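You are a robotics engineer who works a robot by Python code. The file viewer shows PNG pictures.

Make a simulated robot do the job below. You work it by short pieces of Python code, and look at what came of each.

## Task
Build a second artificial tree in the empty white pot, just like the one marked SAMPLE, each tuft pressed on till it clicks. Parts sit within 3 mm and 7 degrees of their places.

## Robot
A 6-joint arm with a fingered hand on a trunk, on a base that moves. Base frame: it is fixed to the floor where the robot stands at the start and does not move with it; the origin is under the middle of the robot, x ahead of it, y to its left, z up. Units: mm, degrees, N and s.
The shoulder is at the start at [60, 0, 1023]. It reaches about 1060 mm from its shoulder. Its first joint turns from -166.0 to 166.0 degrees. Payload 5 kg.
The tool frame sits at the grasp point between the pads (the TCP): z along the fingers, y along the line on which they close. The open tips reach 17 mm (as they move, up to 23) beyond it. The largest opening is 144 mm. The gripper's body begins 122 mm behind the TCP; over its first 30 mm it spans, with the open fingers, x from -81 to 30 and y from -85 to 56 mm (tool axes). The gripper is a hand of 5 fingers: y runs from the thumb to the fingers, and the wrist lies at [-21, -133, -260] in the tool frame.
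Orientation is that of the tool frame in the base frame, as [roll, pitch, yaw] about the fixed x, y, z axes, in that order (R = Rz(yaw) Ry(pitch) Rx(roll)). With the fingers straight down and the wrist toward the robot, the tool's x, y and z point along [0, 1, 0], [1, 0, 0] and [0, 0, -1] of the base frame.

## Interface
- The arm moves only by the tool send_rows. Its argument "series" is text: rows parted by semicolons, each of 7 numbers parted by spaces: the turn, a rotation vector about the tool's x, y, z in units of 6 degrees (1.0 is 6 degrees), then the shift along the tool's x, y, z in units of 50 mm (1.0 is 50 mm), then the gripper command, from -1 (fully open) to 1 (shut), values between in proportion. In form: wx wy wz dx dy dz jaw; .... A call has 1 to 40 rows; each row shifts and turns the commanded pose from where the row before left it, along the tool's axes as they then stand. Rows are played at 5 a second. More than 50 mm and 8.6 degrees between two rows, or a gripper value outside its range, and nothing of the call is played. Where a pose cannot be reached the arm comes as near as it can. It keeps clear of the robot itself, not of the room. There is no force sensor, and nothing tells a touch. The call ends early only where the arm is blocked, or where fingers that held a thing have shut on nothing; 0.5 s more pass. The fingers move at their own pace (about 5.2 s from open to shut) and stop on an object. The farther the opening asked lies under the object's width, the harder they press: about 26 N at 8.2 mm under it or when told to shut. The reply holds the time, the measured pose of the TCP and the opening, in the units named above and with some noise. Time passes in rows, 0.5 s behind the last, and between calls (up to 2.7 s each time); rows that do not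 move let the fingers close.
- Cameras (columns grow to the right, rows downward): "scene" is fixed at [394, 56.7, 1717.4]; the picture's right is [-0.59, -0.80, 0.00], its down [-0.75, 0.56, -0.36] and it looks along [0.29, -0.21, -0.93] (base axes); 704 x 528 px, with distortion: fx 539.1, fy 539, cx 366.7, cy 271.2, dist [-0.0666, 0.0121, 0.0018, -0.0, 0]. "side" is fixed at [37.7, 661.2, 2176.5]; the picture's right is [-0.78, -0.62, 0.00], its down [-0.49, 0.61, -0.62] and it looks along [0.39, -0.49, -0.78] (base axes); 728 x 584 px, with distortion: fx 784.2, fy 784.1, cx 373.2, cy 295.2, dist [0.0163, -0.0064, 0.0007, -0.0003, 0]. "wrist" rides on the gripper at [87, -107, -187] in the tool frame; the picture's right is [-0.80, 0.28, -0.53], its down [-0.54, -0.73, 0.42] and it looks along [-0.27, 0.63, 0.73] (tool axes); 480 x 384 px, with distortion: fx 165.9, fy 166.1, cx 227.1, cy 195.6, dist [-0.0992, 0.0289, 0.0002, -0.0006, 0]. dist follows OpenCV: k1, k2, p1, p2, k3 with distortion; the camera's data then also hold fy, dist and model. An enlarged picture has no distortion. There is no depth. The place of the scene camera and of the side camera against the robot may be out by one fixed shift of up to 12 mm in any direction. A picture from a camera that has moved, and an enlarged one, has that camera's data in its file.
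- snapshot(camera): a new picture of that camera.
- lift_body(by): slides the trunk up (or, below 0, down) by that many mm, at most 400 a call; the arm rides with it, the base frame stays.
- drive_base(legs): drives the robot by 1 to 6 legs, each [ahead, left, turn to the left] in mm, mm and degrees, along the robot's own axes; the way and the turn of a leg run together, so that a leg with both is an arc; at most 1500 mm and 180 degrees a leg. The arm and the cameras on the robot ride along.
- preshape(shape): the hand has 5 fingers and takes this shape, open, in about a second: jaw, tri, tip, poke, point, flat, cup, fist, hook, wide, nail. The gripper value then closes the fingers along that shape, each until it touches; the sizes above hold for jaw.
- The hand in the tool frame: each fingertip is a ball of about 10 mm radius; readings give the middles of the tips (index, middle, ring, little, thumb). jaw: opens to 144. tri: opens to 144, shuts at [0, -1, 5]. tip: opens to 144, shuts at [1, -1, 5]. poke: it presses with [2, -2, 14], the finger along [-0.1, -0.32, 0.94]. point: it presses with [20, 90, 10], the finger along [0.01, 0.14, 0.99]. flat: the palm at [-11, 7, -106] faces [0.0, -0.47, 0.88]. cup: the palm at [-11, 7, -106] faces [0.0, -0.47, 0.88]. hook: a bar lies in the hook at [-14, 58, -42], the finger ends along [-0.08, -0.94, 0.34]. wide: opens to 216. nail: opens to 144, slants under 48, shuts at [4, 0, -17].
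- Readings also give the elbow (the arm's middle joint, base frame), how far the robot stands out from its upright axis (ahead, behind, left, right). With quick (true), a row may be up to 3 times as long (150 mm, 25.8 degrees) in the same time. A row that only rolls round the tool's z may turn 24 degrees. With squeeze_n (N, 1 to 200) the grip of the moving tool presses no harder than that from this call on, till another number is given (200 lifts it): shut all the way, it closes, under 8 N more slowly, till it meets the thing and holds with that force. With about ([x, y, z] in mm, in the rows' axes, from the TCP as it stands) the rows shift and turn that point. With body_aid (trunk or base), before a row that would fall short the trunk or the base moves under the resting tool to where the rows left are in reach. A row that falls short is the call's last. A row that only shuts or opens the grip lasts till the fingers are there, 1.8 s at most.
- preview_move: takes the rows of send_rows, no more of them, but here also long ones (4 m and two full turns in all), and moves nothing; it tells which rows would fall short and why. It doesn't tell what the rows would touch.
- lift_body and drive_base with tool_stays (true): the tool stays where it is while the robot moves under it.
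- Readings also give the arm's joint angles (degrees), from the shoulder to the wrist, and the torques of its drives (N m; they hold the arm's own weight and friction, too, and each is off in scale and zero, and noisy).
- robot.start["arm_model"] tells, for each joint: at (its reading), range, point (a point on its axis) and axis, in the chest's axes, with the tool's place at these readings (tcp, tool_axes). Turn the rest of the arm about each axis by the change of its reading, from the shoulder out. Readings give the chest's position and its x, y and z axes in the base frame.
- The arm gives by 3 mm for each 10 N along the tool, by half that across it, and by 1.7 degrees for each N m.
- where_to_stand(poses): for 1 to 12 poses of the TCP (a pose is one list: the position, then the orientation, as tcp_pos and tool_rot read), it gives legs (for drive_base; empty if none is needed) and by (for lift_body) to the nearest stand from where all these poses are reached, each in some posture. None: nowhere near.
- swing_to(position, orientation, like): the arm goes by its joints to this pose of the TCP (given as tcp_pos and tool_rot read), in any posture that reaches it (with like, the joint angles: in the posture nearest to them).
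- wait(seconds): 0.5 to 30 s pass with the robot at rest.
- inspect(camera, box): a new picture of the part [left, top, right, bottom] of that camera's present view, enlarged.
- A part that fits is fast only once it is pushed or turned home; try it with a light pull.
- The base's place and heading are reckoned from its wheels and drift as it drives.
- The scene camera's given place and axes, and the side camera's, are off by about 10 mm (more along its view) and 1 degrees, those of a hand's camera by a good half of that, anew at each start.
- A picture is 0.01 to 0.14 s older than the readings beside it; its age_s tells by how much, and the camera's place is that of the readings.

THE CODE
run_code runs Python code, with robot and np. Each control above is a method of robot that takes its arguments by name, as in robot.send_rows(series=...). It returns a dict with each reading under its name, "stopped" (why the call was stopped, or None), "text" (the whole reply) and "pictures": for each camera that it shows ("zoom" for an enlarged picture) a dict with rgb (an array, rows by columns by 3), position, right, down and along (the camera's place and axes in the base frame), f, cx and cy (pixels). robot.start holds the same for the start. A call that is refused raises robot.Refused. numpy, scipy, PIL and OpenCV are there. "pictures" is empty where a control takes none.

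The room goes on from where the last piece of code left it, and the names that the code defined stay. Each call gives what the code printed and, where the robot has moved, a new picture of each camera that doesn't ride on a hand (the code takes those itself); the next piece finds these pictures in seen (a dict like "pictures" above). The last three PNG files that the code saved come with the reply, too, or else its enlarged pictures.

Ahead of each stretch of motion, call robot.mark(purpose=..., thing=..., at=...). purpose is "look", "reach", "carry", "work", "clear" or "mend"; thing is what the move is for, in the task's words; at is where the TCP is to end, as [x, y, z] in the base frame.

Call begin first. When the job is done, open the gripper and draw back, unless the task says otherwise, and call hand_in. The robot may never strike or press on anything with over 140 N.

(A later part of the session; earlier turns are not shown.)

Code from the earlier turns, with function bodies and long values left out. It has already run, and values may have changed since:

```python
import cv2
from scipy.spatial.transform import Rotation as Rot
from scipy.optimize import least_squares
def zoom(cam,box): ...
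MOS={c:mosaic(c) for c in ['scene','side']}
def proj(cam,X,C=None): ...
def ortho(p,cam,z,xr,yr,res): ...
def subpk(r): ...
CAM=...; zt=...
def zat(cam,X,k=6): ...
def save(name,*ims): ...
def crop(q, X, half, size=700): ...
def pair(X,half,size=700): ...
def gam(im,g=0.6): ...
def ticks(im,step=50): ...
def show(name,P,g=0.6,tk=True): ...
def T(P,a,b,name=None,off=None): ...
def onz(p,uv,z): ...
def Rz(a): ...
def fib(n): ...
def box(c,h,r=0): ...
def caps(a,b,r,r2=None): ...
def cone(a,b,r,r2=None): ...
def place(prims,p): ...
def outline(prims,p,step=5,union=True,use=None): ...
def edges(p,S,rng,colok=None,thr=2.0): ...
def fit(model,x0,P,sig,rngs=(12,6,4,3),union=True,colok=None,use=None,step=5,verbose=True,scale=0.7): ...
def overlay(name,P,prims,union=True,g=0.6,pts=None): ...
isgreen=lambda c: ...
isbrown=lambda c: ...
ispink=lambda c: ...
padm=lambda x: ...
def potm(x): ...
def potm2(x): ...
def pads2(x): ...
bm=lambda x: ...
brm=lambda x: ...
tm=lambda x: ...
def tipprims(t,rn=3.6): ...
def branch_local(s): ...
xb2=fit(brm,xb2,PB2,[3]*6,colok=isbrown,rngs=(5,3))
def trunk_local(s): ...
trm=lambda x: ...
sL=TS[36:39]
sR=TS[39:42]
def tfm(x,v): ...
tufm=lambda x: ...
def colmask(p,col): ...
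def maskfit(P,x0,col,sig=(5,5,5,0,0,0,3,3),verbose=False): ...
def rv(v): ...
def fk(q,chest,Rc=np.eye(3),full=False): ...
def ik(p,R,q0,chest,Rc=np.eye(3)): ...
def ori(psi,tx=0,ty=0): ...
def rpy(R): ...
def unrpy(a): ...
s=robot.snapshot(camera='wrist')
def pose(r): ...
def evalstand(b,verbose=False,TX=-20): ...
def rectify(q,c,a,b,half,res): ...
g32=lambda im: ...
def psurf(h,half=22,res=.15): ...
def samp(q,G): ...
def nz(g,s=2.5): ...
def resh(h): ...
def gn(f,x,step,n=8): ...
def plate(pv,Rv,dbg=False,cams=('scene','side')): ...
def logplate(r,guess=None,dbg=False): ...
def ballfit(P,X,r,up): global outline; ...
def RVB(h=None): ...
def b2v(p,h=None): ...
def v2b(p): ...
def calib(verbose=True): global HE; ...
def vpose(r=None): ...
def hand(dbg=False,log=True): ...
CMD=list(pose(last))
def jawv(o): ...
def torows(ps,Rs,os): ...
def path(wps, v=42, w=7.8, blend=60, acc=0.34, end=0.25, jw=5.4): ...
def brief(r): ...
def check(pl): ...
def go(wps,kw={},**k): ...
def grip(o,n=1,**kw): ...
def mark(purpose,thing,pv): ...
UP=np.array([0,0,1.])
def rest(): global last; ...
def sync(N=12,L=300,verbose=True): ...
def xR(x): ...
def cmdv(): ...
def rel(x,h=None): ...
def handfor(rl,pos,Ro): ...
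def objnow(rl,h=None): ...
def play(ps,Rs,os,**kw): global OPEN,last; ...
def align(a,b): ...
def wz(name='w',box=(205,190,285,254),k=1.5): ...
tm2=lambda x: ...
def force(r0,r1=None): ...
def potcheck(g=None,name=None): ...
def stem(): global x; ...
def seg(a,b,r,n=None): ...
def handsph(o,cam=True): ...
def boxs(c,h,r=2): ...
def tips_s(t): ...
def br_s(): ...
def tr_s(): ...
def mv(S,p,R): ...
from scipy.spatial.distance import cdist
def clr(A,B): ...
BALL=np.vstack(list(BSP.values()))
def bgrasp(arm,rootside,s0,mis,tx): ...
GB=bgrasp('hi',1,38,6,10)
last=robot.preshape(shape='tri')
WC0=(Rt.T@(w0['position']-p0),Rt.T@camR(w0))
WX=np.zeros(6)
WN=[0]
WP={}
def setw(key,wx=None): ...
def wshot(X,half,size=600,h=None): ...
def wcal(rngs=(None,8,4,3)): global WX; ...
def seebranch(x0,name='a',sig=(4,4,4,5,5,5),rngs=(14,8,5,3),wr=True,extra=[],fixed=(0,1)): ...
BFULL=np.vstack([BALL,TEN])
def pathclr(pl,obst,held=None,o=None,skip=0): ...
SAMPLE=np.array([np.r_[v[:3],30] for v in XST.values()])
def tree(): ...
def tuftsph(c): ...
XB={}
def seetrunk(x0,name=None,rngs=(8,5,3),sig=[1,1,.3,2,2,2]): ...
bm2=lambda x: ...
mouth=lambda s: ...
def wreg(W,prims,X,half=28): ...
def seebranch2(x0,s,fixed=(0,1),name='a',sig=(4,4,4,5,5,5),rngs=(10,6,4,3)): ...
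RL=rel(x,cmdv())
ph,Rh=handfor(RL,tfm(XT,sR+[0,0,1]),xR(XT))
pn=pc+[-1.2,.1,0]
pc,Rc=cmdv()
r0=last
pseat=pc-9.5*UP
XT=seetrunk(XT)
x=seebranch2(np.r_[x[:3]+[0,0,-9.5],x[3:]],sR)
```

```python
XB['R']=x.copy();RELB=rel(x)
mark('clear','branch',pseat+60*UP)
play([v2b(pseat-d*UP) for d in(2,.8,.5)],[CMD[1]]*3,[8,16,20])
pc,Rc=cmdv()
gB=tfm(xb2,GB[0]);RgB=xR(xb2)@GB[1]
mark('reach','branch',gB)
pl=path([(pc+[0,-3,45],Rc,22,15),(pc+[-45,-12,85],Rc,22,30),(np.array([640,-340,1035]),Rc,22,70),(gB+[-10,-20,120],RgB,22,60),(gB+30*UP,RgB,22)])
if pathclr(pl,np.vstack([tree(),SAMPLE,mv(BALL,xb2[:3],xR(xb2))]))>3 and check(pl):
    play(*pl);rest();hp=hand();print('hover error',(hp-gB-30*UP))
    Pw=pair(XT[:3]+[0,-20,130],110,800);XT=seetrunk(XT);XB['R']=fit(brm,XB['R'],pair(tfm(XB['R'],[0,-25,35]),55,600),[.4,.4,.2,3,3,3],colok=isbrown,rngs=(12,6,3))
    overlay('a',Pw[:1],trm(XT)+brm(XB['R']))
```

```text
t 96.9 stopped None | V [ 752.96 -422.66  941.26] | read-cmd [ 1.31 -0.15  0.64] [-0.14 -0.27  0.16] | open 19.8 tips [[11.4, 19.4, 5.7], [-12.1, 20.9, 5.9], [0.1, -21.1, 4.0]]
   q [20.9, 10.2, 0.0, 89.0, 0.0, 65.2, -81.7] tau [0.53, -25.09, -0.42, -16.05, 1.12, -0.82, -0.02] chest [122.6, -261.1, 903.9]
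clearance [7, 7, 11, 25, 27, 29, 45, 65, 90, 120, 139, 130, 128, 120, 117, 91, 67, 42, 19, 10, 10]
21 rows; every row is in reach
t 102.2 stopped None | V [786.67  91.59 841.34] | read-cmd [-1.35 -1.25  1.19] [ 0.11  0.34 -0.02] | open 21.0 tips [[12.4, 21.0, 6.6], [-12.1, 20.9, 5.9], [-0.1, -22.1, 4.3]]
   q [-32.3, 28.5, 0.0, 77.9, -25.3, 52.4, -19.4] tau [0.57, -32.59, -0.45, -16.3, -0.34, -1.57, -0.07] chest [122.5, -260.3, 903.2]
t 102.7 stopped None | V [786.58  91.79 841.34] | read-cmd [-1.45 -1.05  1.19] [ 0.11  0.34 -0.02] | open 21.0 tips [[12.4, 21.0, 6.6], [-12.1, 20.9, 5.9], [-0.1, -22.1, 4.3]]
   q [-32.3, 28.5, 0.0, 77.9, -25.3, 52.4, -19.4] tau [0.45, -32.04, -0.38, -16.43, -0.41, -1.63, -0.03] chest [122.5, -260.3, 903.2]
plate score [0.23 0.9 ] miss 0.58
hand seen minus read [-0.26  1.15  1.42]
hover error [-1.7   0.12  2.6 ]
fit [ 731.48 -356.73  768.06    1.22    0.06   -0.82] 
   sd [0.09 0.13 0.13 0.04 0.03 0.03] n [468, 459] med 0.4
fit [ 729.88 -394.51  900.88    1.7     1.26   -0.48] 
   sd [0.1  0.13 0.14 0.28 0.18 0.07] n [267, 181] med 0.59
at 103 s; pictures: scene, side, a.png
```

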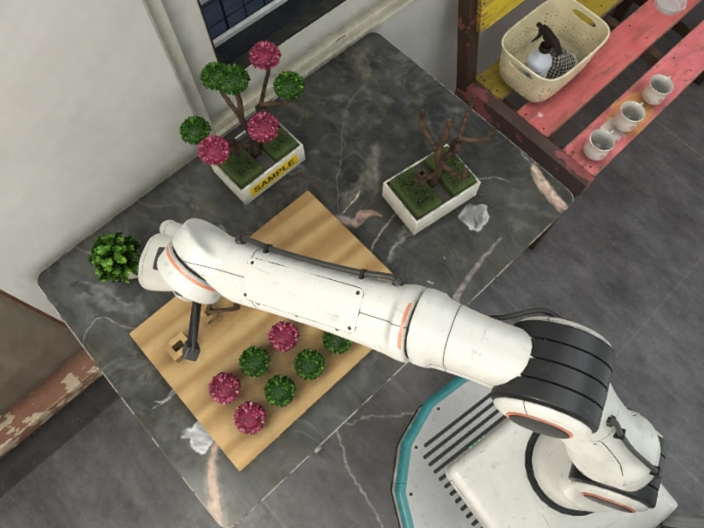

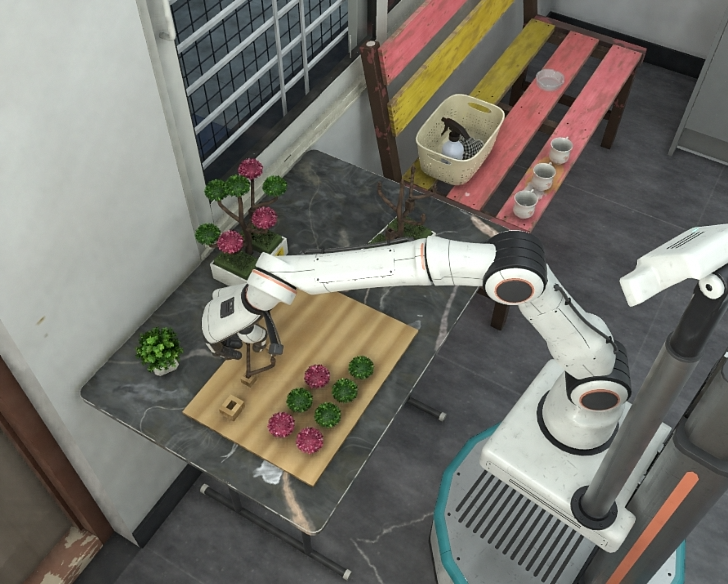

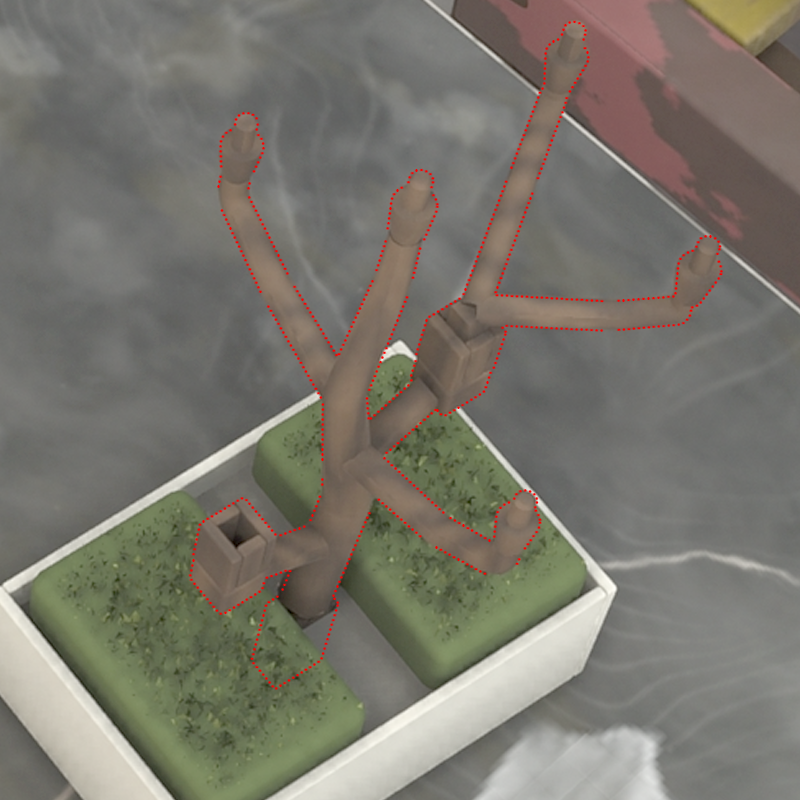

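```python
RLs=xR(XT)@Rz(180);seatLp=tfm(XT,sL-[0,0,17.7]);TRS=tree()
for s0,mis,tx in[(38,6,10),(38,9,10),(40,9,10),(40,9,6),(38,6,5),(40,6,15)]:
    g=bgrasp('hi',1,s0,mis,tx);p=seatLp+RLs@g[0];R=RLs@g[1];o=[]
    for op in(8,18):
        H=mv(handsph(op),p,R);D=cdist(H[:,:3],TRS[:,:3])-H[:,3:4]-TRS[None,:,3];i,j=np.unravel_index(D.argmin(),D.shape)
        o+=[round(D.min(),1),handsph(op)[i,:3].round(0).tolist(),(TRS[j,:3]-XT[:3]).round(0).tolist()]
    q=np.array([-1,21,0,79,-54,123,106.]);print(s0,mis,tx,o,ik(v2b(p),R,q,last['chest position'])[0].round(0),ik(v2b(p+[0,30,60]),R,q,last['chest position'])[0].round(0))
W=wshot(tfm(xb2,[0,-20,30]),60);wreg(W,brm(xb2),tfm(xb2,[0,-20,30]),45);save('a',np.zeros((8,8,3),np.uint8))
```

```text
38 6 10 [np.float64(10.9), [14.0, 37.0, -58.0], [-61.0, -3.0, 174.0], np.float64(6.8), [15.0, 41.0, -47.0], [-61.0, -2.0, 164.0]] [  4.  32.   0.  64. -67. 151.  77.] [  1.  32.   0.  57. -85. 171.  61.]
38 9 10 [np.float64(11.9), [14.0, 37.0, -58.0], [-61.0, -3.0, 174.0], np.float64(7.8), [15.0, 41.0, -47.0], [-61.0, -2.0, 164.0]] [  3.  31.   0.  66. -65. 146.  83.] [ -0.  31.   0.  57. -95. 180.  53.]
40 9 10 [np.float64(12.8), [14.0, 37.0, -58.0], [-61.0, -3.0, 174.0], np.float64(8.9), [15.0, 41.0, -47.0], [-61.0, -2.0, 164.0]] [  2.  30.   0.  66. -64. 145.  84.] [ -0.  30.   0.  58. -95. 180.  54.]
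40 9 6 [np.float64(15.1), [12.0, 14.0, 5.0], [-5.0, 39.0, 110.0], np.float64(12.4), [15.0, 41.0, -47.0], [-61.0, -2.0, 164.0]] [  1.  33.   0.  62. -75. 155.  75.] [ -1.  33.   0.  55. -93. 175.  58.]
38 6 5 [np.float64(9.0), [12.0, 18.0, -129.0], [0.0, -5.0, 237.0], np.float64(9.0), [12.0, 18.0, -129.0], [0.0, -5.0, 237.0]] [  2.  36.   0.  59. -86. 168.  61.] [ -0.  34.   0.  54. -90. 173.  58.]
40 6 15 [np.float64(6.0), [14.0, 37.0, -62.0], [-61.0, -3.0, 174.0], np.float64(2.5), [15.0, 41.0, -62.0], [-61.0, -3.0, 174.0]] [  5.  28.   0.  69. -55. 139.  86.] [  2.  28.   0.  60. -72. 160.  71.]
wrist reg [-0.83 -0.35 -0.38] 101
at 103 s; pictures: a.png
```

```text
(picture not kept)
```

```python
GB2=bgrasp('hi',1,39,8,8);g=GB2
p=seatLp+RLs@g[0];R=RLs@g[1]
for dz in(130,170,210):
    ch=np.array(last['chest position'])+dz*UP;q=np.array([-1,21,0,79,-54,110,106.]);print(dz,ik(v2b(p),R,q,ch)[0].round(0),ik(v2b(p+[0,30,50]),R,q,ch)[0].round(0))
gB=tfm(xb2,g[0]);RgB=xR(xb2)@g[1]
go([(gB+[0,-.3,-.3],RgB,21)],v=16);rest()
p,R=vpose();print('grip error in tool axes',(p-gB)@R)
W=wshot(tfm(xb2,[0,-20,30]),60);overlay('a',[pair(p-5*UP,45,600)[1],W],brm(xb2),pts=np.array(last['fingertips'])[[0,1,4]]*.991@R.T+p)
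```

```text
130 [  2.  36.   0.  76. -48. 122. 101.] [ -0.  34.   0.  72. -53. 131.  97.]
170 [  2.  39.   0.  78. -44. 115. 105.] [ -0.  36.   0.  75. -48. 124. 102.]
210 [  2.  41.   0.  79. -41. 109. 109.] [ -0.  38.   0.  78. -44. 117. 107.]
5 rows; every row is in reach
t 104.0 stopped None | V [787.99  91.64 810.81] | read-cmd [-0.62  0.06  0.54] [-0.11  0.27  0.06] | open 21.0 tips [[12.4, 21.0, 6.6], [-12.1, 20.9, 5.9], [-0.1, -22.1, 4.3]]
   q [-31.0, 28.7, 0.0, 82.2, -20.2, 45.2, -19.3] tau [0.77, -32.46, -0.47, -15.92, -0.15, -1.78, -0.09] chest [122.5, -260.3, 903.2]
t 104.5 stopped None | V [788.09  91.64 811.1 ] | read-cmd [-0.52  0.06  0.84] [-0.11  0.27  0.06] | open 21.0 tips [[12.4, 21.0, 6.6], [-12.1, 20.9, 5.9], [-0.1, -22.1, 4.3]]
   q [-31.0, 28.6, 0.0, 82.2, -20.2, 45.2, -19.3] tau [0.42, -32.53, -0.38, -16.11, -0.23, -1.69, -0.03] chest [122.5, -260.3, 903.2]
grip error in tool axes [ 0.04 -0.62 -0.47]
at 105 s; pictures: scene, side, a.png
```

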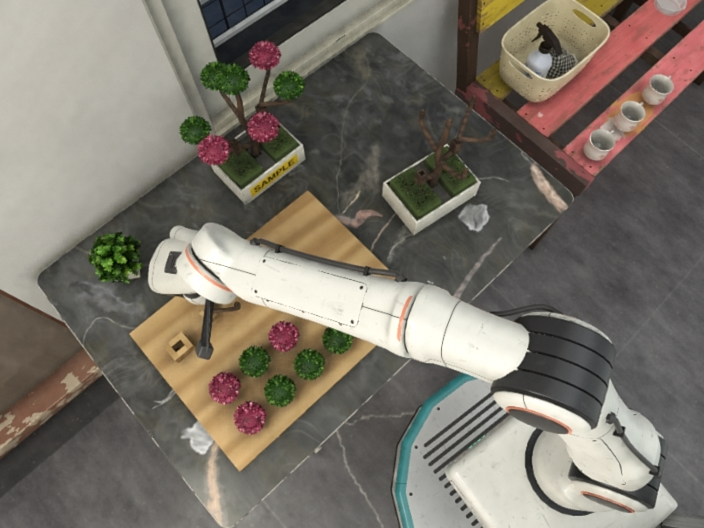

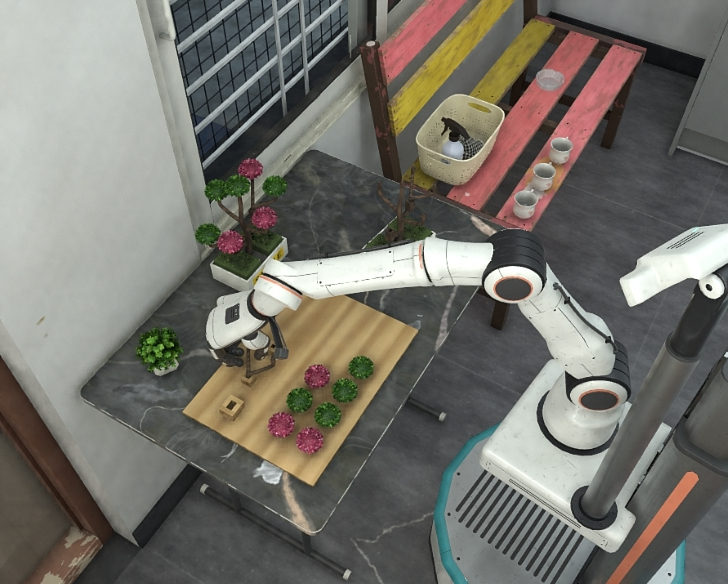

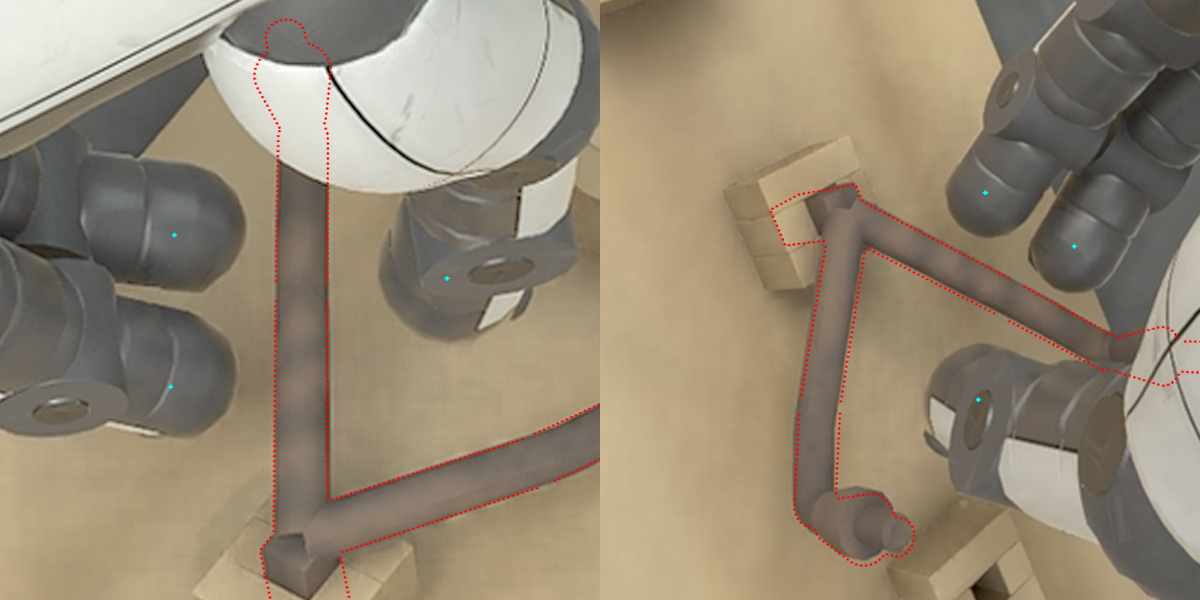

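```python
pc,Rc=cmdv();pn=pc+Rc@[0,1.4,1.2]
play([v2b(pn)]*2,[CMD[1]]*2,[17,0],squeeze_n=10)
x=seebranch(xb2,fixed=(1,),name='tmp');print(x-xb2);RL=rel(x);r0=last
ph,Rh=handfor(RL,tfm(XT,sL+[0,0,9]),RLs);mark('carry','branch',ph-27*UP)
go([(pn+24*UP,Rc,0)],v=9,end=.5);print('force',force(r0))
last=robot.lift_body(by=150);CMD[0]=CMD[0]+150*UP;sync();brief(last)
x=seebranch(objnow(RL),fixed=(1,));print(x-objnow(RL))
import os;os.remove('tmp.png')
```

```text
t 106.4 stopped None | V [788.59  91.44 810.21] | read-cmd [-1.13 -0.74  1.3 ] [-0.11  0.27  0.06] | open 2.3 tips [[12.3, 10.4, 5.3], [-12.3, 10.5, 6.6], [-0.1, -13.9, 3.4]]
   q [-31.0, 28.9, 0.0, 82.0, -20.2, 45.1, -19.2] tau [0.5, -31.47, -0.43, -16.2, -0.15, -1.58, -0.06] chest [122.5, -260.3, 903.2]
fit [766.52 115.98 767.7   -5.08  -1.75   5.36] 
   sd [0.54 0.34 0.75 0.35 0.38 0.17] n [61, 10] med 0.53
[ 1.64 -2.72 -2.04 -5.26 -1.83 -2.1 ]
5 rows; every row is in reach
t 107.9 stopped None | V [788.94  92.16 833.5 ] | read-cmd [-0.78 -0.    0.59] [-0.05  0.19  0.08] | open 2.6 tips [[13.0, 12.1, 5.2], [-12.3, 10.5, 6.6], [-0.1, -13.9, 3.4]]
   q [-31.1, 27.8, 0.0, 80.3, -20.6, 48.3, -20.7] tau [0.72, -31.99, -0.4, -16.31, -0.17, -1.73, -0.04] chest [122.5, -260.3, 903.2]
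force [-0.4  -0.09 -0.41]
sync [-0.64 -0.23  0.09] [-0.08 -0.04  0.02] rms 0.51
t 110.2 stopped None | V [789.08  93.16 982.78] | read-cmd [-0.34  1.02  1.1 ] [-0.04  0.31  0.04] | open 2.6 tips [[13.0, 12.1, 5.2], [-12.3, 10.5, 6.6], [-0.1, -13.9, 3.4]]
   q [-31.1, 27.9, 0.0, 80.1, -20.7, 48.5, -20.8] tau [0.55, -32.46, -0.32, -16.43, -0.24, -1.57, -0.08] chest [122.6, -260.9, 1052.0]
fit [764.11 121.69 944.27  -0.4   -1.61   4.98] 
   sd [0.23 0.16 0.36 0.22 0.19 0.11] n [245, 100] med 0.76
[-2.91  3.98  4.01  4.68  0.13 -0.38]
at 110 s; pictures: scene, side, a.png
```

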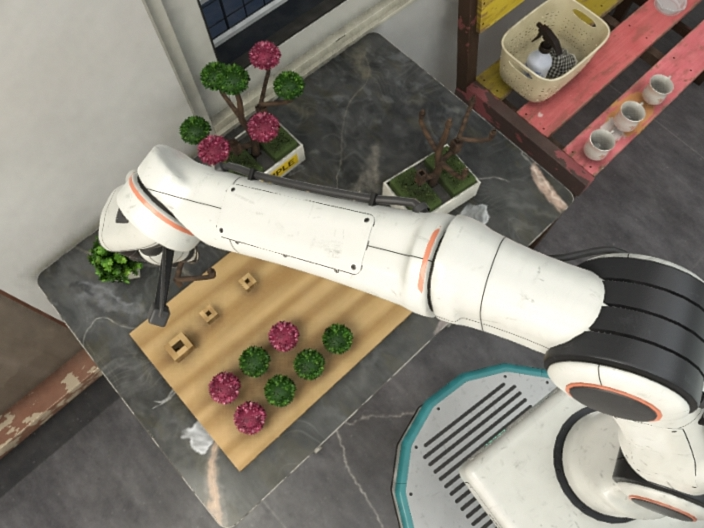

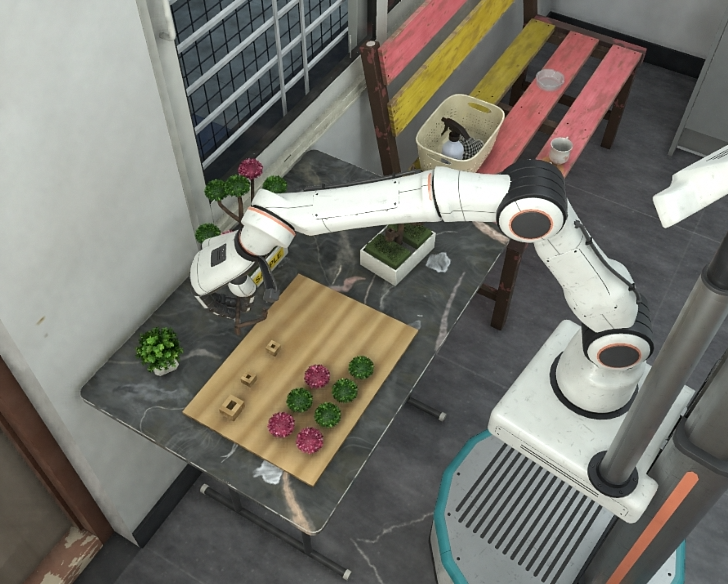

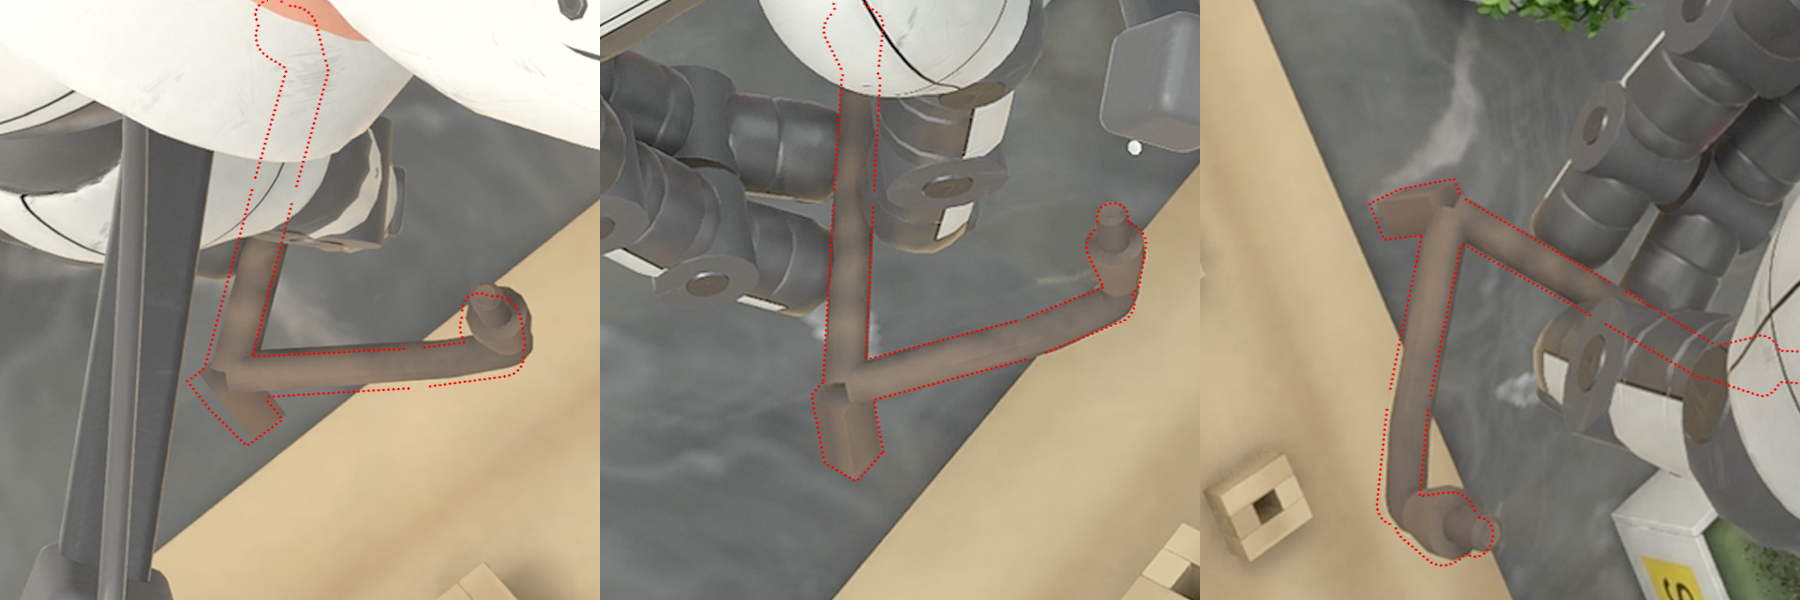

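```python
Pb=pair(tfm(x,[0,-20,25]),55,700);xh=fit(brm,x,Pb,[4,4,4,5,5,5],colok=isbrown,rngs=(16,10,6,4,3))
p,R=vpose();dotp=p+R@(WC0[0]+[7.4,.8,-5.5]);Pd=pair(dotp,14,300)
def dotfind(q):
    g=q['rgb'].min(-1).astype(np.float32);k=np.zeros((61,61),np.float32);cv2.circle(k,(30,30),13,1,-1);r=subpk(cv2.matchTemplate(g,k,cv2.TM_CCOEFF_NORMED));return (r[0]+30,r[1]+30),r[2]
dd=[dotfind(q) for q in Pd];print(dd);DOT=T(Pd,dd[0][0],dd[1][0],'dot',0);print('dot in tool',(DOT-p)@R-.991*WC0[0])
# hand camera pose from the table's texture
def wpose(name=None):
    WN[0]+=1;key='w%d'%WN[0];WP[key]=vpose();setw(key);Q=[]
    for x0 in range(0,361,90):
        for y0 in range(0,289,72):
            if x0>=270 and 100<y0<260: continue
            q=zoom('wrist',[x0,y0,x0+120,y0+96]);q['cam']=key;Q.append(q)
    return key,Q
key,WQ=wpose();res_=.8
ref,G=ortho(MOS['scene'],'scene',zt,(440,1140),(-600,350),res_);refh=hp(ref);refs=cv2.cvtColor(ref,cv2.COLOR_RGB2HSV)[...,1]
def wmatch(WQ,sr=12,h=20):
    out=[]
    for q in WQ:
        im,_=ortho(q,q['cam'],zt,(440,1140),(-600,350),res_);im[((G-CAM[q['cam']][0])@CAM[q['cam']][1])[...,2]<0]=0;b=hp(im);valid=im.max(-1)>3
        for i in range(h+sr,b.shape[0]-h-sr-1,h):
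            for j in range(h+sr,b.shape[1]-h-sr-1,h):
                if not valid[i-h-sr:i+h+sr+1,j-h-sr:j+h+sr+1].all() or (refs[i-h:i+h,j-h:j+h]>95).mean()>.002: continue
                k=subpk(cv2.matchTemplate(b[i-h-sr:i+h+sr+1,j-h-sr:j+h+sr+1],refh[i-h:i+h+1,j-h:j+h+1],cv2.TM_CCOEFF_NORMED))
                if k and k[2]>.78 and k[3]>.03: out.append(np.r_[G[i,j],proj(q['cam'],G[i,j]-res_*np.array([k[1]-sr,k[0]-sr,0]))])
    return np.array(out)
D=wmatch(WQ);print(len(D))
o,Rw=CAM[key]
def resw(w): 
    v=(D[:,:3]-o-R@w[:3])@(R@rv(np.radians(w[3:6]))@R.T@Rw);return ((v[:,:2]/v[:,2:]-D[:,3:])*1000).ravel()
s=least_squares(resw,np.zeros(6),loss='cauchy');print(s.x+WX,np.median(abs(s.fun)))
save('a',*Pd);overlay('b',[crop(q,tfm(x,[0,-20,25]),55,400) for q in Pb],brm(xh))
```

```text
fit [766.34 120.19 940.6    0.16  -1.55   5.16] 
   sd [0.06 0.05 0.08 0.1  0.1  0.05] n [232, 288] med 0.58
[((np.float64(159.84653212622905), np.float64(72.97301330480576)), 0.5383365750312805), ((np.float64(152.50884011285527), np.float64(155.7238291419053)), 0.9039666652679443)]
dot [ 649.01  139.74 1157.57] 5.13
dot in tool [2.53 3.93 1.39]
Traceback (most recent call last):
  File "code71", line 16, in <module>
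    ref,G=ortho(MOS['scene'],'scene',zt,(440,1140),(-600,350),res_);refh=hp(ref);refs=cv2.cvtColor(ref,cv2.COLOR_RGB2HSV)[...,1]
                                                                         ~~^^^^^
TypeError: 'numpy.ndarray' object is not callable
at 110 s; pictures: 593_zoom.png, 594_zoom.png, 595_zoom.png
```

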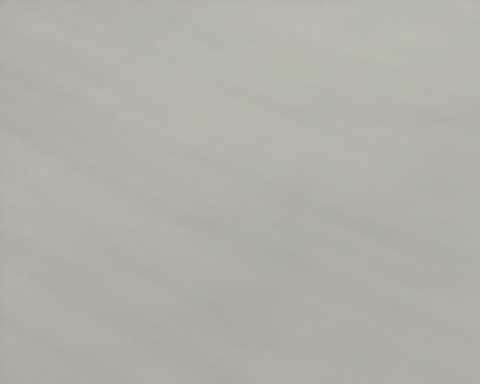

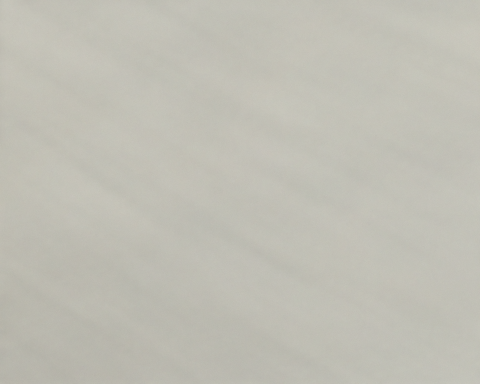

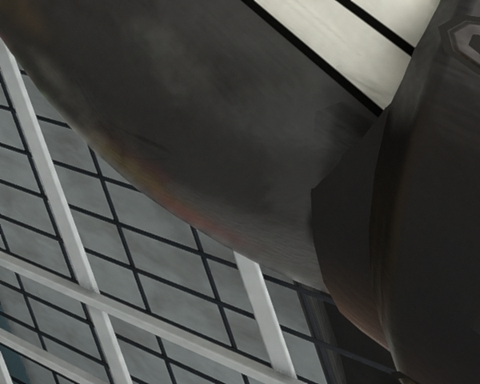

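```python
def hpf(im,s=6):
    g=cv2.cvtColor(im,cv2.COLOR_RGB2GRAY).astype(np.float32);g=np.log(g+10)
    return cv2.GaussianBlur(g,(0,0),1.0)-cv2.GaussianBlur(g,(0,0),s)
ref,GO=ortho(MOS['scene'],'scene',zt,(440,1140),(-600,350),res_);refh=hpf(ref);refs=cv2.cvtColor(ref,cv2.COLOR_RGB2HSV)[...,1]
def wmatch(WQ,sr=12,h=20):
    out=[]
    for q in WQ:
        im,_=ortho(q,q['cam'],zt,(440,1140),(-600,350),res_);im[((GO-CAM[q['cam']][0])@CAM[q['cam']][1])[...,2]<0]=0;b=hpf(im);valid=im.max(-1)>3
        for i in range(h+sr,b.shape[0]-h-sr-1,h):
            for j in range(h+sr,b.shape[1]-h-sr-1,h):
                if not valid[i-h-sr:i+h+sr+1,j-h-sr:j+h+sr+1].all() or (refs[i-h:i+h,j-h:j+h]>95).mean()>.002: continue
                k=subpk(cv2.matchTemplate(b[i-h-sr:i+h+sr+1,j-h-sr:j+h+sr+1],refh[i-h:i+h+1,j-h:j+h+1],cv2.TM_CCOEFF_NORMED))
                if k and k[2]>.78 and k[3]>.03: out.append(np.r_[GO[i,j],proj(q['cam'],GO[i,j]-res_*np.array([k[1]-sr,k[0]-sr,0]))])
    return np.array(out)
D=wmatch(WQ);print(len(D),D[:,:2].min(0),D[:,:2].max(0))
o,Rw=CAM[key]
def resw(w): 
    v=(D[:,:3]-o-R@w[:3])@(R@rv(np.radians(w[3:6]))@R.T@Rw);return ((v[:,:2]/v[:,2:]-D[:,3:])*1000).ravel()
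s=least_squares(resw,np.zeros(6),loss='cauchy');print(s.x+WX,np.median(abs(s.fun)),np.sqrt(np.diag(np.linalg.inv(s.jac.T@s.jac))))
WXn=s.x+WX
W=wshot(tfm(xh,[0,-20,30]),60);setw(W['cam'],WXn)
save('a',*Pd);overlay('b',[crop(q,tfm(x,[0,-20,25]),55,400) for q in Pb]+[W],brm(xh))
```

```text
385 [ 602.4 -475.6] [1114.4  324.4]
[ 2.89  2.86  1.8  -0.26  0.15  0.17] 0.1368286801546842 [0.13 0.23 0.13 0.03 0.01 0.01]
at 110 s; pictures: a.png, b.png
```

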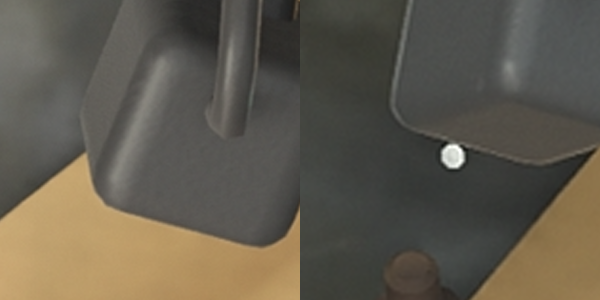

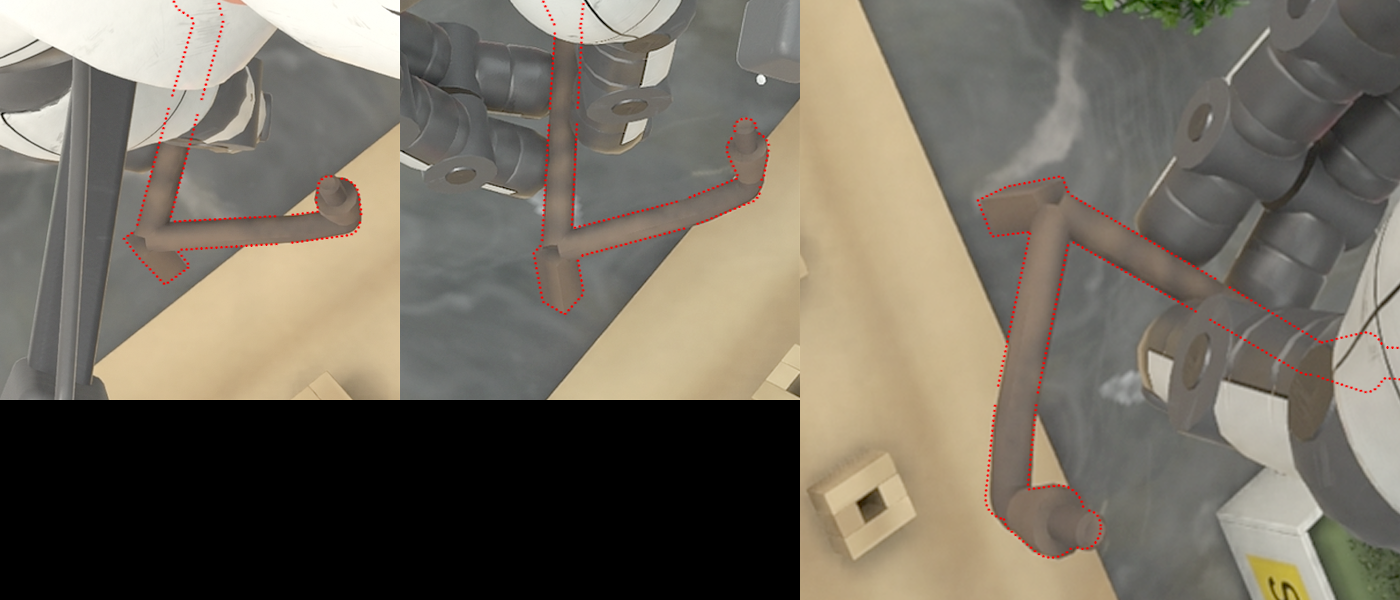

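```python
WX=WXn.copy();RLW=rel(xh,CAM[W['cam']]);RL=rel(xh)
def wloc(verbose=True):
    key,WQ=wpose();p,R=WP[key];D=wmatch(WQ,sr=8);o,Rw=CAM[key]
    def resw(w):
        v=(D[:,:3]-o-w[:3])@(rv(np.radians(w[3:6]))@Rw);return np.r_[((v[:,:2]/v[:,2:]-D[:,3:])*3000).ravel(),w[:3]/2,w[3:]/.3]
    s=least_squares(resw,np.zeros(6),loss='soft_l1');s=least_squares(resw,s.x,loss='cauchy');w=s.x;dR=rv(np.radians(w[3:]))
    h=(o+w[:3]+dR@(p-o),dR@R)
    if verbose: print('wloc n',len(D),'med',np.median(abs(s.fun)).round(2),'tcp seen-read',h[0]-p,w[3:])
    return h
ph,Rh=handfor(RL,tfm(XT,sL+[0,0,9]),RLs);pc,Rc=cmdv()
pl=path([(np.array([760,-5,985]),Rz(-62)@Rc,0),(np.array([725,-110,985]),Rz(62)@Rh,0),(ph+[-4,65,45],Rz(8)@Rh,0,35),(ph+[0,8,18],Rh,0,12),(ph,Rh,0)],v=36,acc=.25,end=.2)
held=mv(BFULL,*RL)
if pathclr(pl,np.vstack([tree(),SAMPLE]),held,o=8)>5 and check(pl):
    play(*pl);rest();hh=wloc()
    x=objnow(RL,hh);print('foot - socket',(x[:3]-tfm(XT,sL))@xR(XT),np.degrees(Rot.from_matrix(xR(x)@RLs.T).as_rotvec()))
    W=wshot(tfm(x,[0,-15,20]),62,h=hh);overlay('a',pair(x[:3],60,500)+[W],brm(x)+trm(XT))
```

```text
clearance [146, 144, 138, 130, 122, 113, 107, 104, 104, 106, 112, 111, 112, 117, 118, 121, 127, 128, 128, 131, 130, 115, 101, 87, 67, 42, 27, 15, 9]
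29 rows; every row is in reach
t 117.2 stopped None | V [ 711.88 -294.52  930.96] | read-cmd [ 0.62  0.8  -0.77] [-0.14 -0.02  0.23] | open 2.9 tips [[13.0, 12.1, 5.2], [-12.7, 8.8, 6.2], [-0.1, -13.9, 3.4]]
   q [2.1, 33.4, 0.0, 78.7, -47.1, 117.8, 101.0] tau [0.44, -30.16, -0.45, -12.4, -0.66, 0.94, -0.07] chest [121.6, -262.4, 1052.6]
t 117.7 stopped None | V [ 711.88 -294.52  931.06] | read-cmd [ 0.62  0.8  -0.67] [-0.14 -0.02  0.23] | open 2.9 tips [[12.3, 12.0, 4.4], [-12.7, 8.8, 6.2], [-0.1, -13.9, 3.4]]
   q [2.1, 33.4, 0.0, 78.7, -47.1, 117.8, 101.0] tau [0.55, -30.25, -0.35, -12.52, -0.67, 0.98, -0.04] chest [121.6, -262.4, 1052.6]
wloc n 118 med 0.96 tcp seen-read [-0.34 -1.66  0.13] [ 0.17 -0.31  0.05]
foot - socket [ 0.67 -0.74  8.59] [ 0.03 -0.33  0.28]
at 118 s; pictures: scene, side, a.png
```

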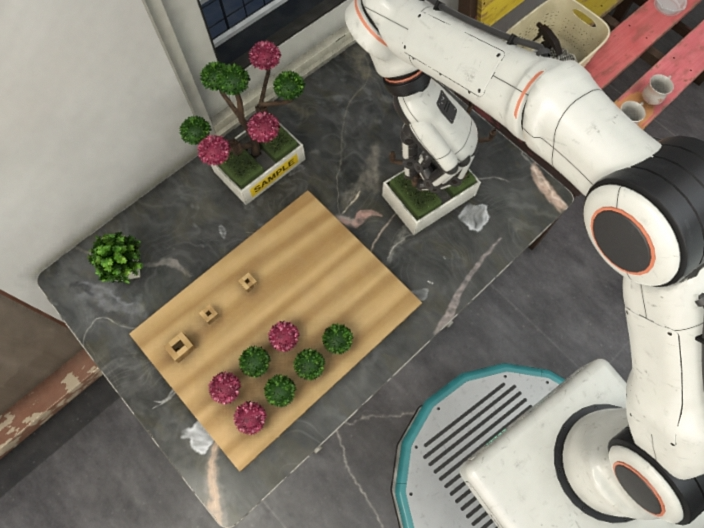

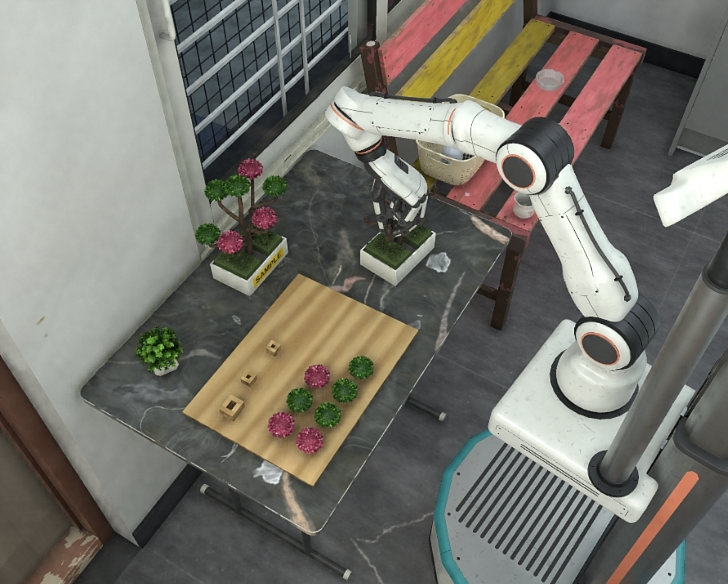

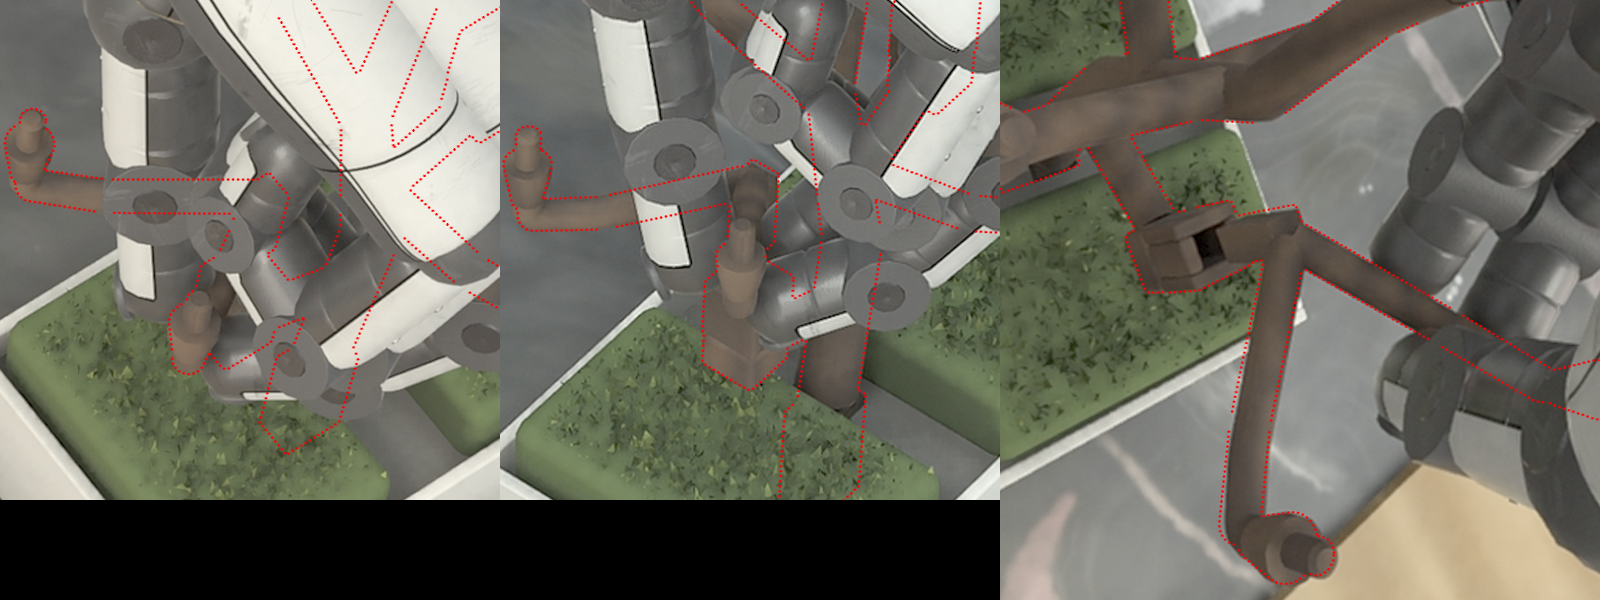

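```python
def seeall(x0,s,Rs,name='a'):
    global XT
    hh=wloc();x0=objnow(RL,hh) if x0 is None else x0
    Wt=wshot(tfm(XT,[0,0,140]),90,700,h=hh);XT=fit(trm,XT,pair(XT[:3]+125*UP,105,800)+[Wt],[.5,.5,.2,2,2,2],colok=isbrown,rngs=(8,5,3))
    c=tfm(x0,[0,-20,30]);Pb=pair(c,58,600);W=wshot(c,62,560,h=hh);Wf=crop(W,x0[:3]+3*UP,24,400)
    x=fit(brm,x0,Pb+[W,Wf],[1,1,1,1.5,1.5,1.5],colok=isbrown,rngs=(8,5,3))
    print('foot - socket',(x[:3]-tfm(XT,s))@xR(XT),np.degrees(Rot.from_matrix(xR(x)@(xR(XT)@Rs).T).as_rotvec()));overlay(name,[Wf],brm(x)[:1]+mouth(s),False);return x
x=seeall(None,sL,Rz(180),'b')
ph,Rh=handfor(rel(x,cmdv()),tfm(XT,sL+[0,0,1]),xR(x));r0=last
go([(ph,Rh,0)],v=4);rest();print('force',force(r0))
x=seeall(None,sL,Rz(180))
```

```text
wloc n 119 med 0.85 tcp seen-read [-0.33 -1.63  0.15] [ 0.17 -0.31  0.05]
fit [ 732.09 -357.23  767.83    1.06   -0.2    -0.73] 
   sd [0.1  0.08 0.07 0.03 0.04 0.04] n [13, 82, 300] med 0.51
fit [ 732.88 -323.82  889.42   -1.36    0.22  179.77] 
   sd [0.05 0.05 0.05 0.08 0.06 0.05] n [111, 130, 204, 111] med 0.56
foot - socket [ 0.71 -0.08  9.34] [ 0.3  -0.02  0.5 ]
5 rows; every row is in reach
t 119.0 stopped None | V [ 709.79 -293.83  923.23] | read-cmd [-0.82  1.25 -0.16] [-0.14 -0.02 -0.17] | open 2.9 tips [[12.3, 12.0, 4.4], [-12.7, 8.8, 6.2], [-0.1, -13.9, 3.4]]
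   q [2.2, 33.8, 0.0, 79.2, -46.2, 116.6, 102.1] tau [0.49, -30.52, -0.34, -12.28, -0.59, 0.92, -0.01] chest [121.6, -262.4, 1052.6]
t 119.5 stopped None | V [ 709.79 -293.93  923.43] | read-cmd [-0.82  1.15  0.04] [-0.22 -0.07 -0.17] | open 2.9 tips [[12.3, 12.0, 4.4], [-12.7, 8.8, 6.2], [-0.1, -13.9, 3.4]]
   q [2.2, 33.8, 0.0, 79.2, -46.3, 116.6, 102.1] tau [0.57, -30.22, -0.31, -12.41, -0.66, 1.0, -0.07] chest [121.6, -262.4, 1052.6]
force [ 0.15 -0.05  0.08]
wloc n 104 med 0.95 tcp seen-read [ 1.2  -2.61  0.09] [ 0.23 -0.22 -0.  ]
fit [ 732.3  -357.25  767.75    1.06   -0.3    -0.73] 
   sd [0.09 0.08 0.07 0.03 0.04 0.05] n [14, 82, 299] med 0.51
fit [ 731.97 -324.33  881.74   -1.41    0.07  179.2 ] 
   sd [0.05 0.06 0.06 0.09 0.06 0.06] n [108, 123, 196, 92] med 0.59
foot - socket [-0.24 -0.73  1.75] [ 0.35  0.23 -0.07]
at 120 s; pictures: scene, side, b.png, a.png
```

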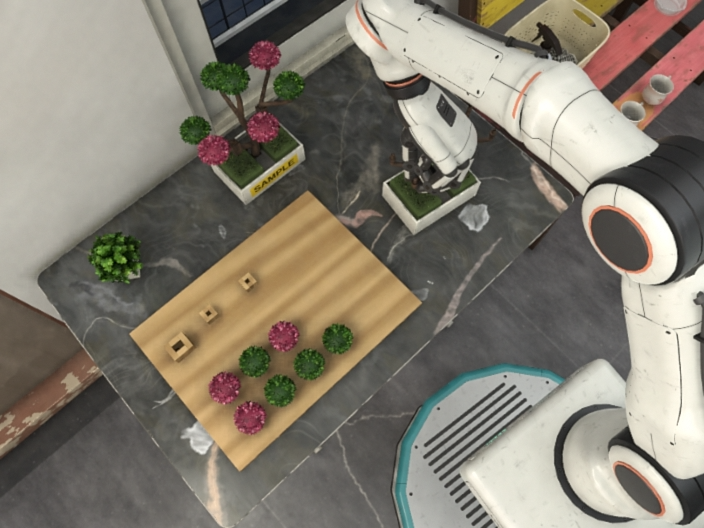

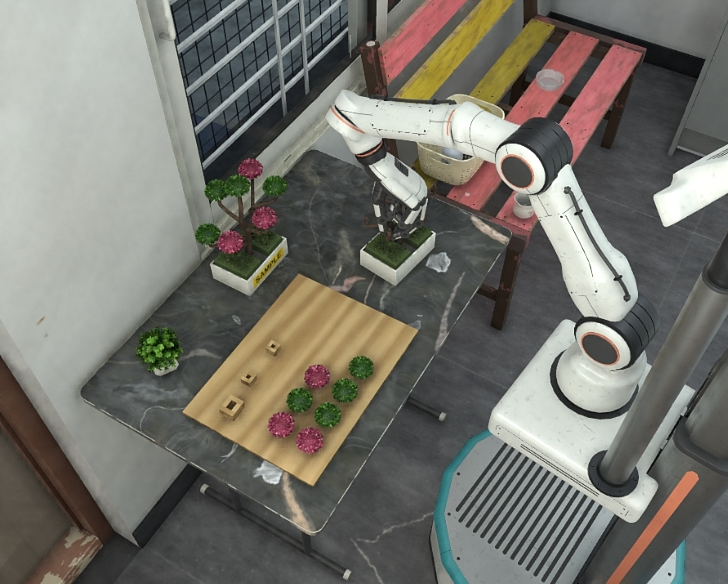

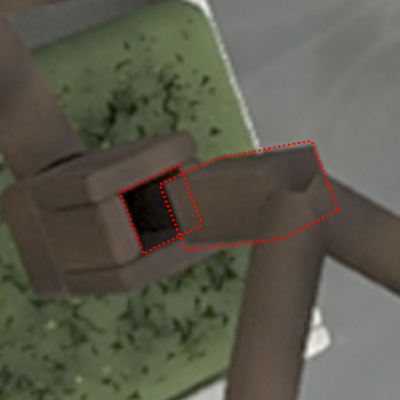

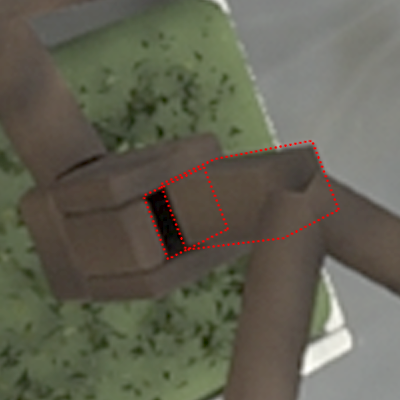

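```python
pc,Rc=cmdv();r0=last;ax=xR(XT)[:,2];mark('work','branch',pc-19.5*ax)
pn=pc+[.2,.7,0]
play([v2b(pn-d*ax) for d in(0.5,2,4.5,7,10)],[CMD[1]]*5,[0]*5);rest();print('force',force(r0))
x=seeall(None,sL,Rz(180))
```

```text
t 120.8 stopped None | V [ 711.65 -294.55  914.21] | read-cmd [ 0.81 -0.36  0.83] [-0.22 -0.07 -0.17] | open 2.9 tips [[12.3, 12.0, 4.4], [-12.7, 8.8, 6.2], [-0.1, -13.9, 3.4]]
   q [2.1, 34.3, 0.0, 79.8, -45.4, 115.1, 103.2] tau [0.52, -29.96, -0.4, -12.36, -0.63, 1.03, -0.05] chest [121.6, -262.4, 1052.6]
t 121.3 stopped None | V [ 711.65 -294.45  914.51] | read-cmd [ 0.81 -0.26  1.13] [-0.22 -0.07 -0.17] | open 2.9 tips [[12.3, 12.0, 4.4], [-12.7, 8.8, 6.2], [-0.1, -13.9, 3.4]]
   q [2.1, 34.2, 0.0, 79.8, -45.4, 115.1, 103.2] tau [0.56, -30.4, -0.3, -12.42, -0.64, 1.05, -0.06] chest [121.6, -262.4, 1052.6]
force [ 0.14 -0.05 -0.32]
wloc n 101 med 0.87 tcp seen-read [-0.53 -1.07  0.3 ] [ 0.22 -0.17 -0.  ]
fit [ 732.4  -357.27  767.73    1.06   -0.48   -0.67] 
   sd [0.1  0.09 0.07 0.03 0.04 0.04] n [16, 66, 300] med 0.47
fit [ 732.14 -323.17  872.86   -1.55    0.18  179.3 ] 
   sd [0.05 0.06 0.07 0.09 0.06 0.06] n [108, 128, 187, 76] med 0.57
foot - socket [ 0.12  0.3  -7.13] [ 0.49  0.29 -0.02]
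at 121 s; pictures: scene, side, a.png
```

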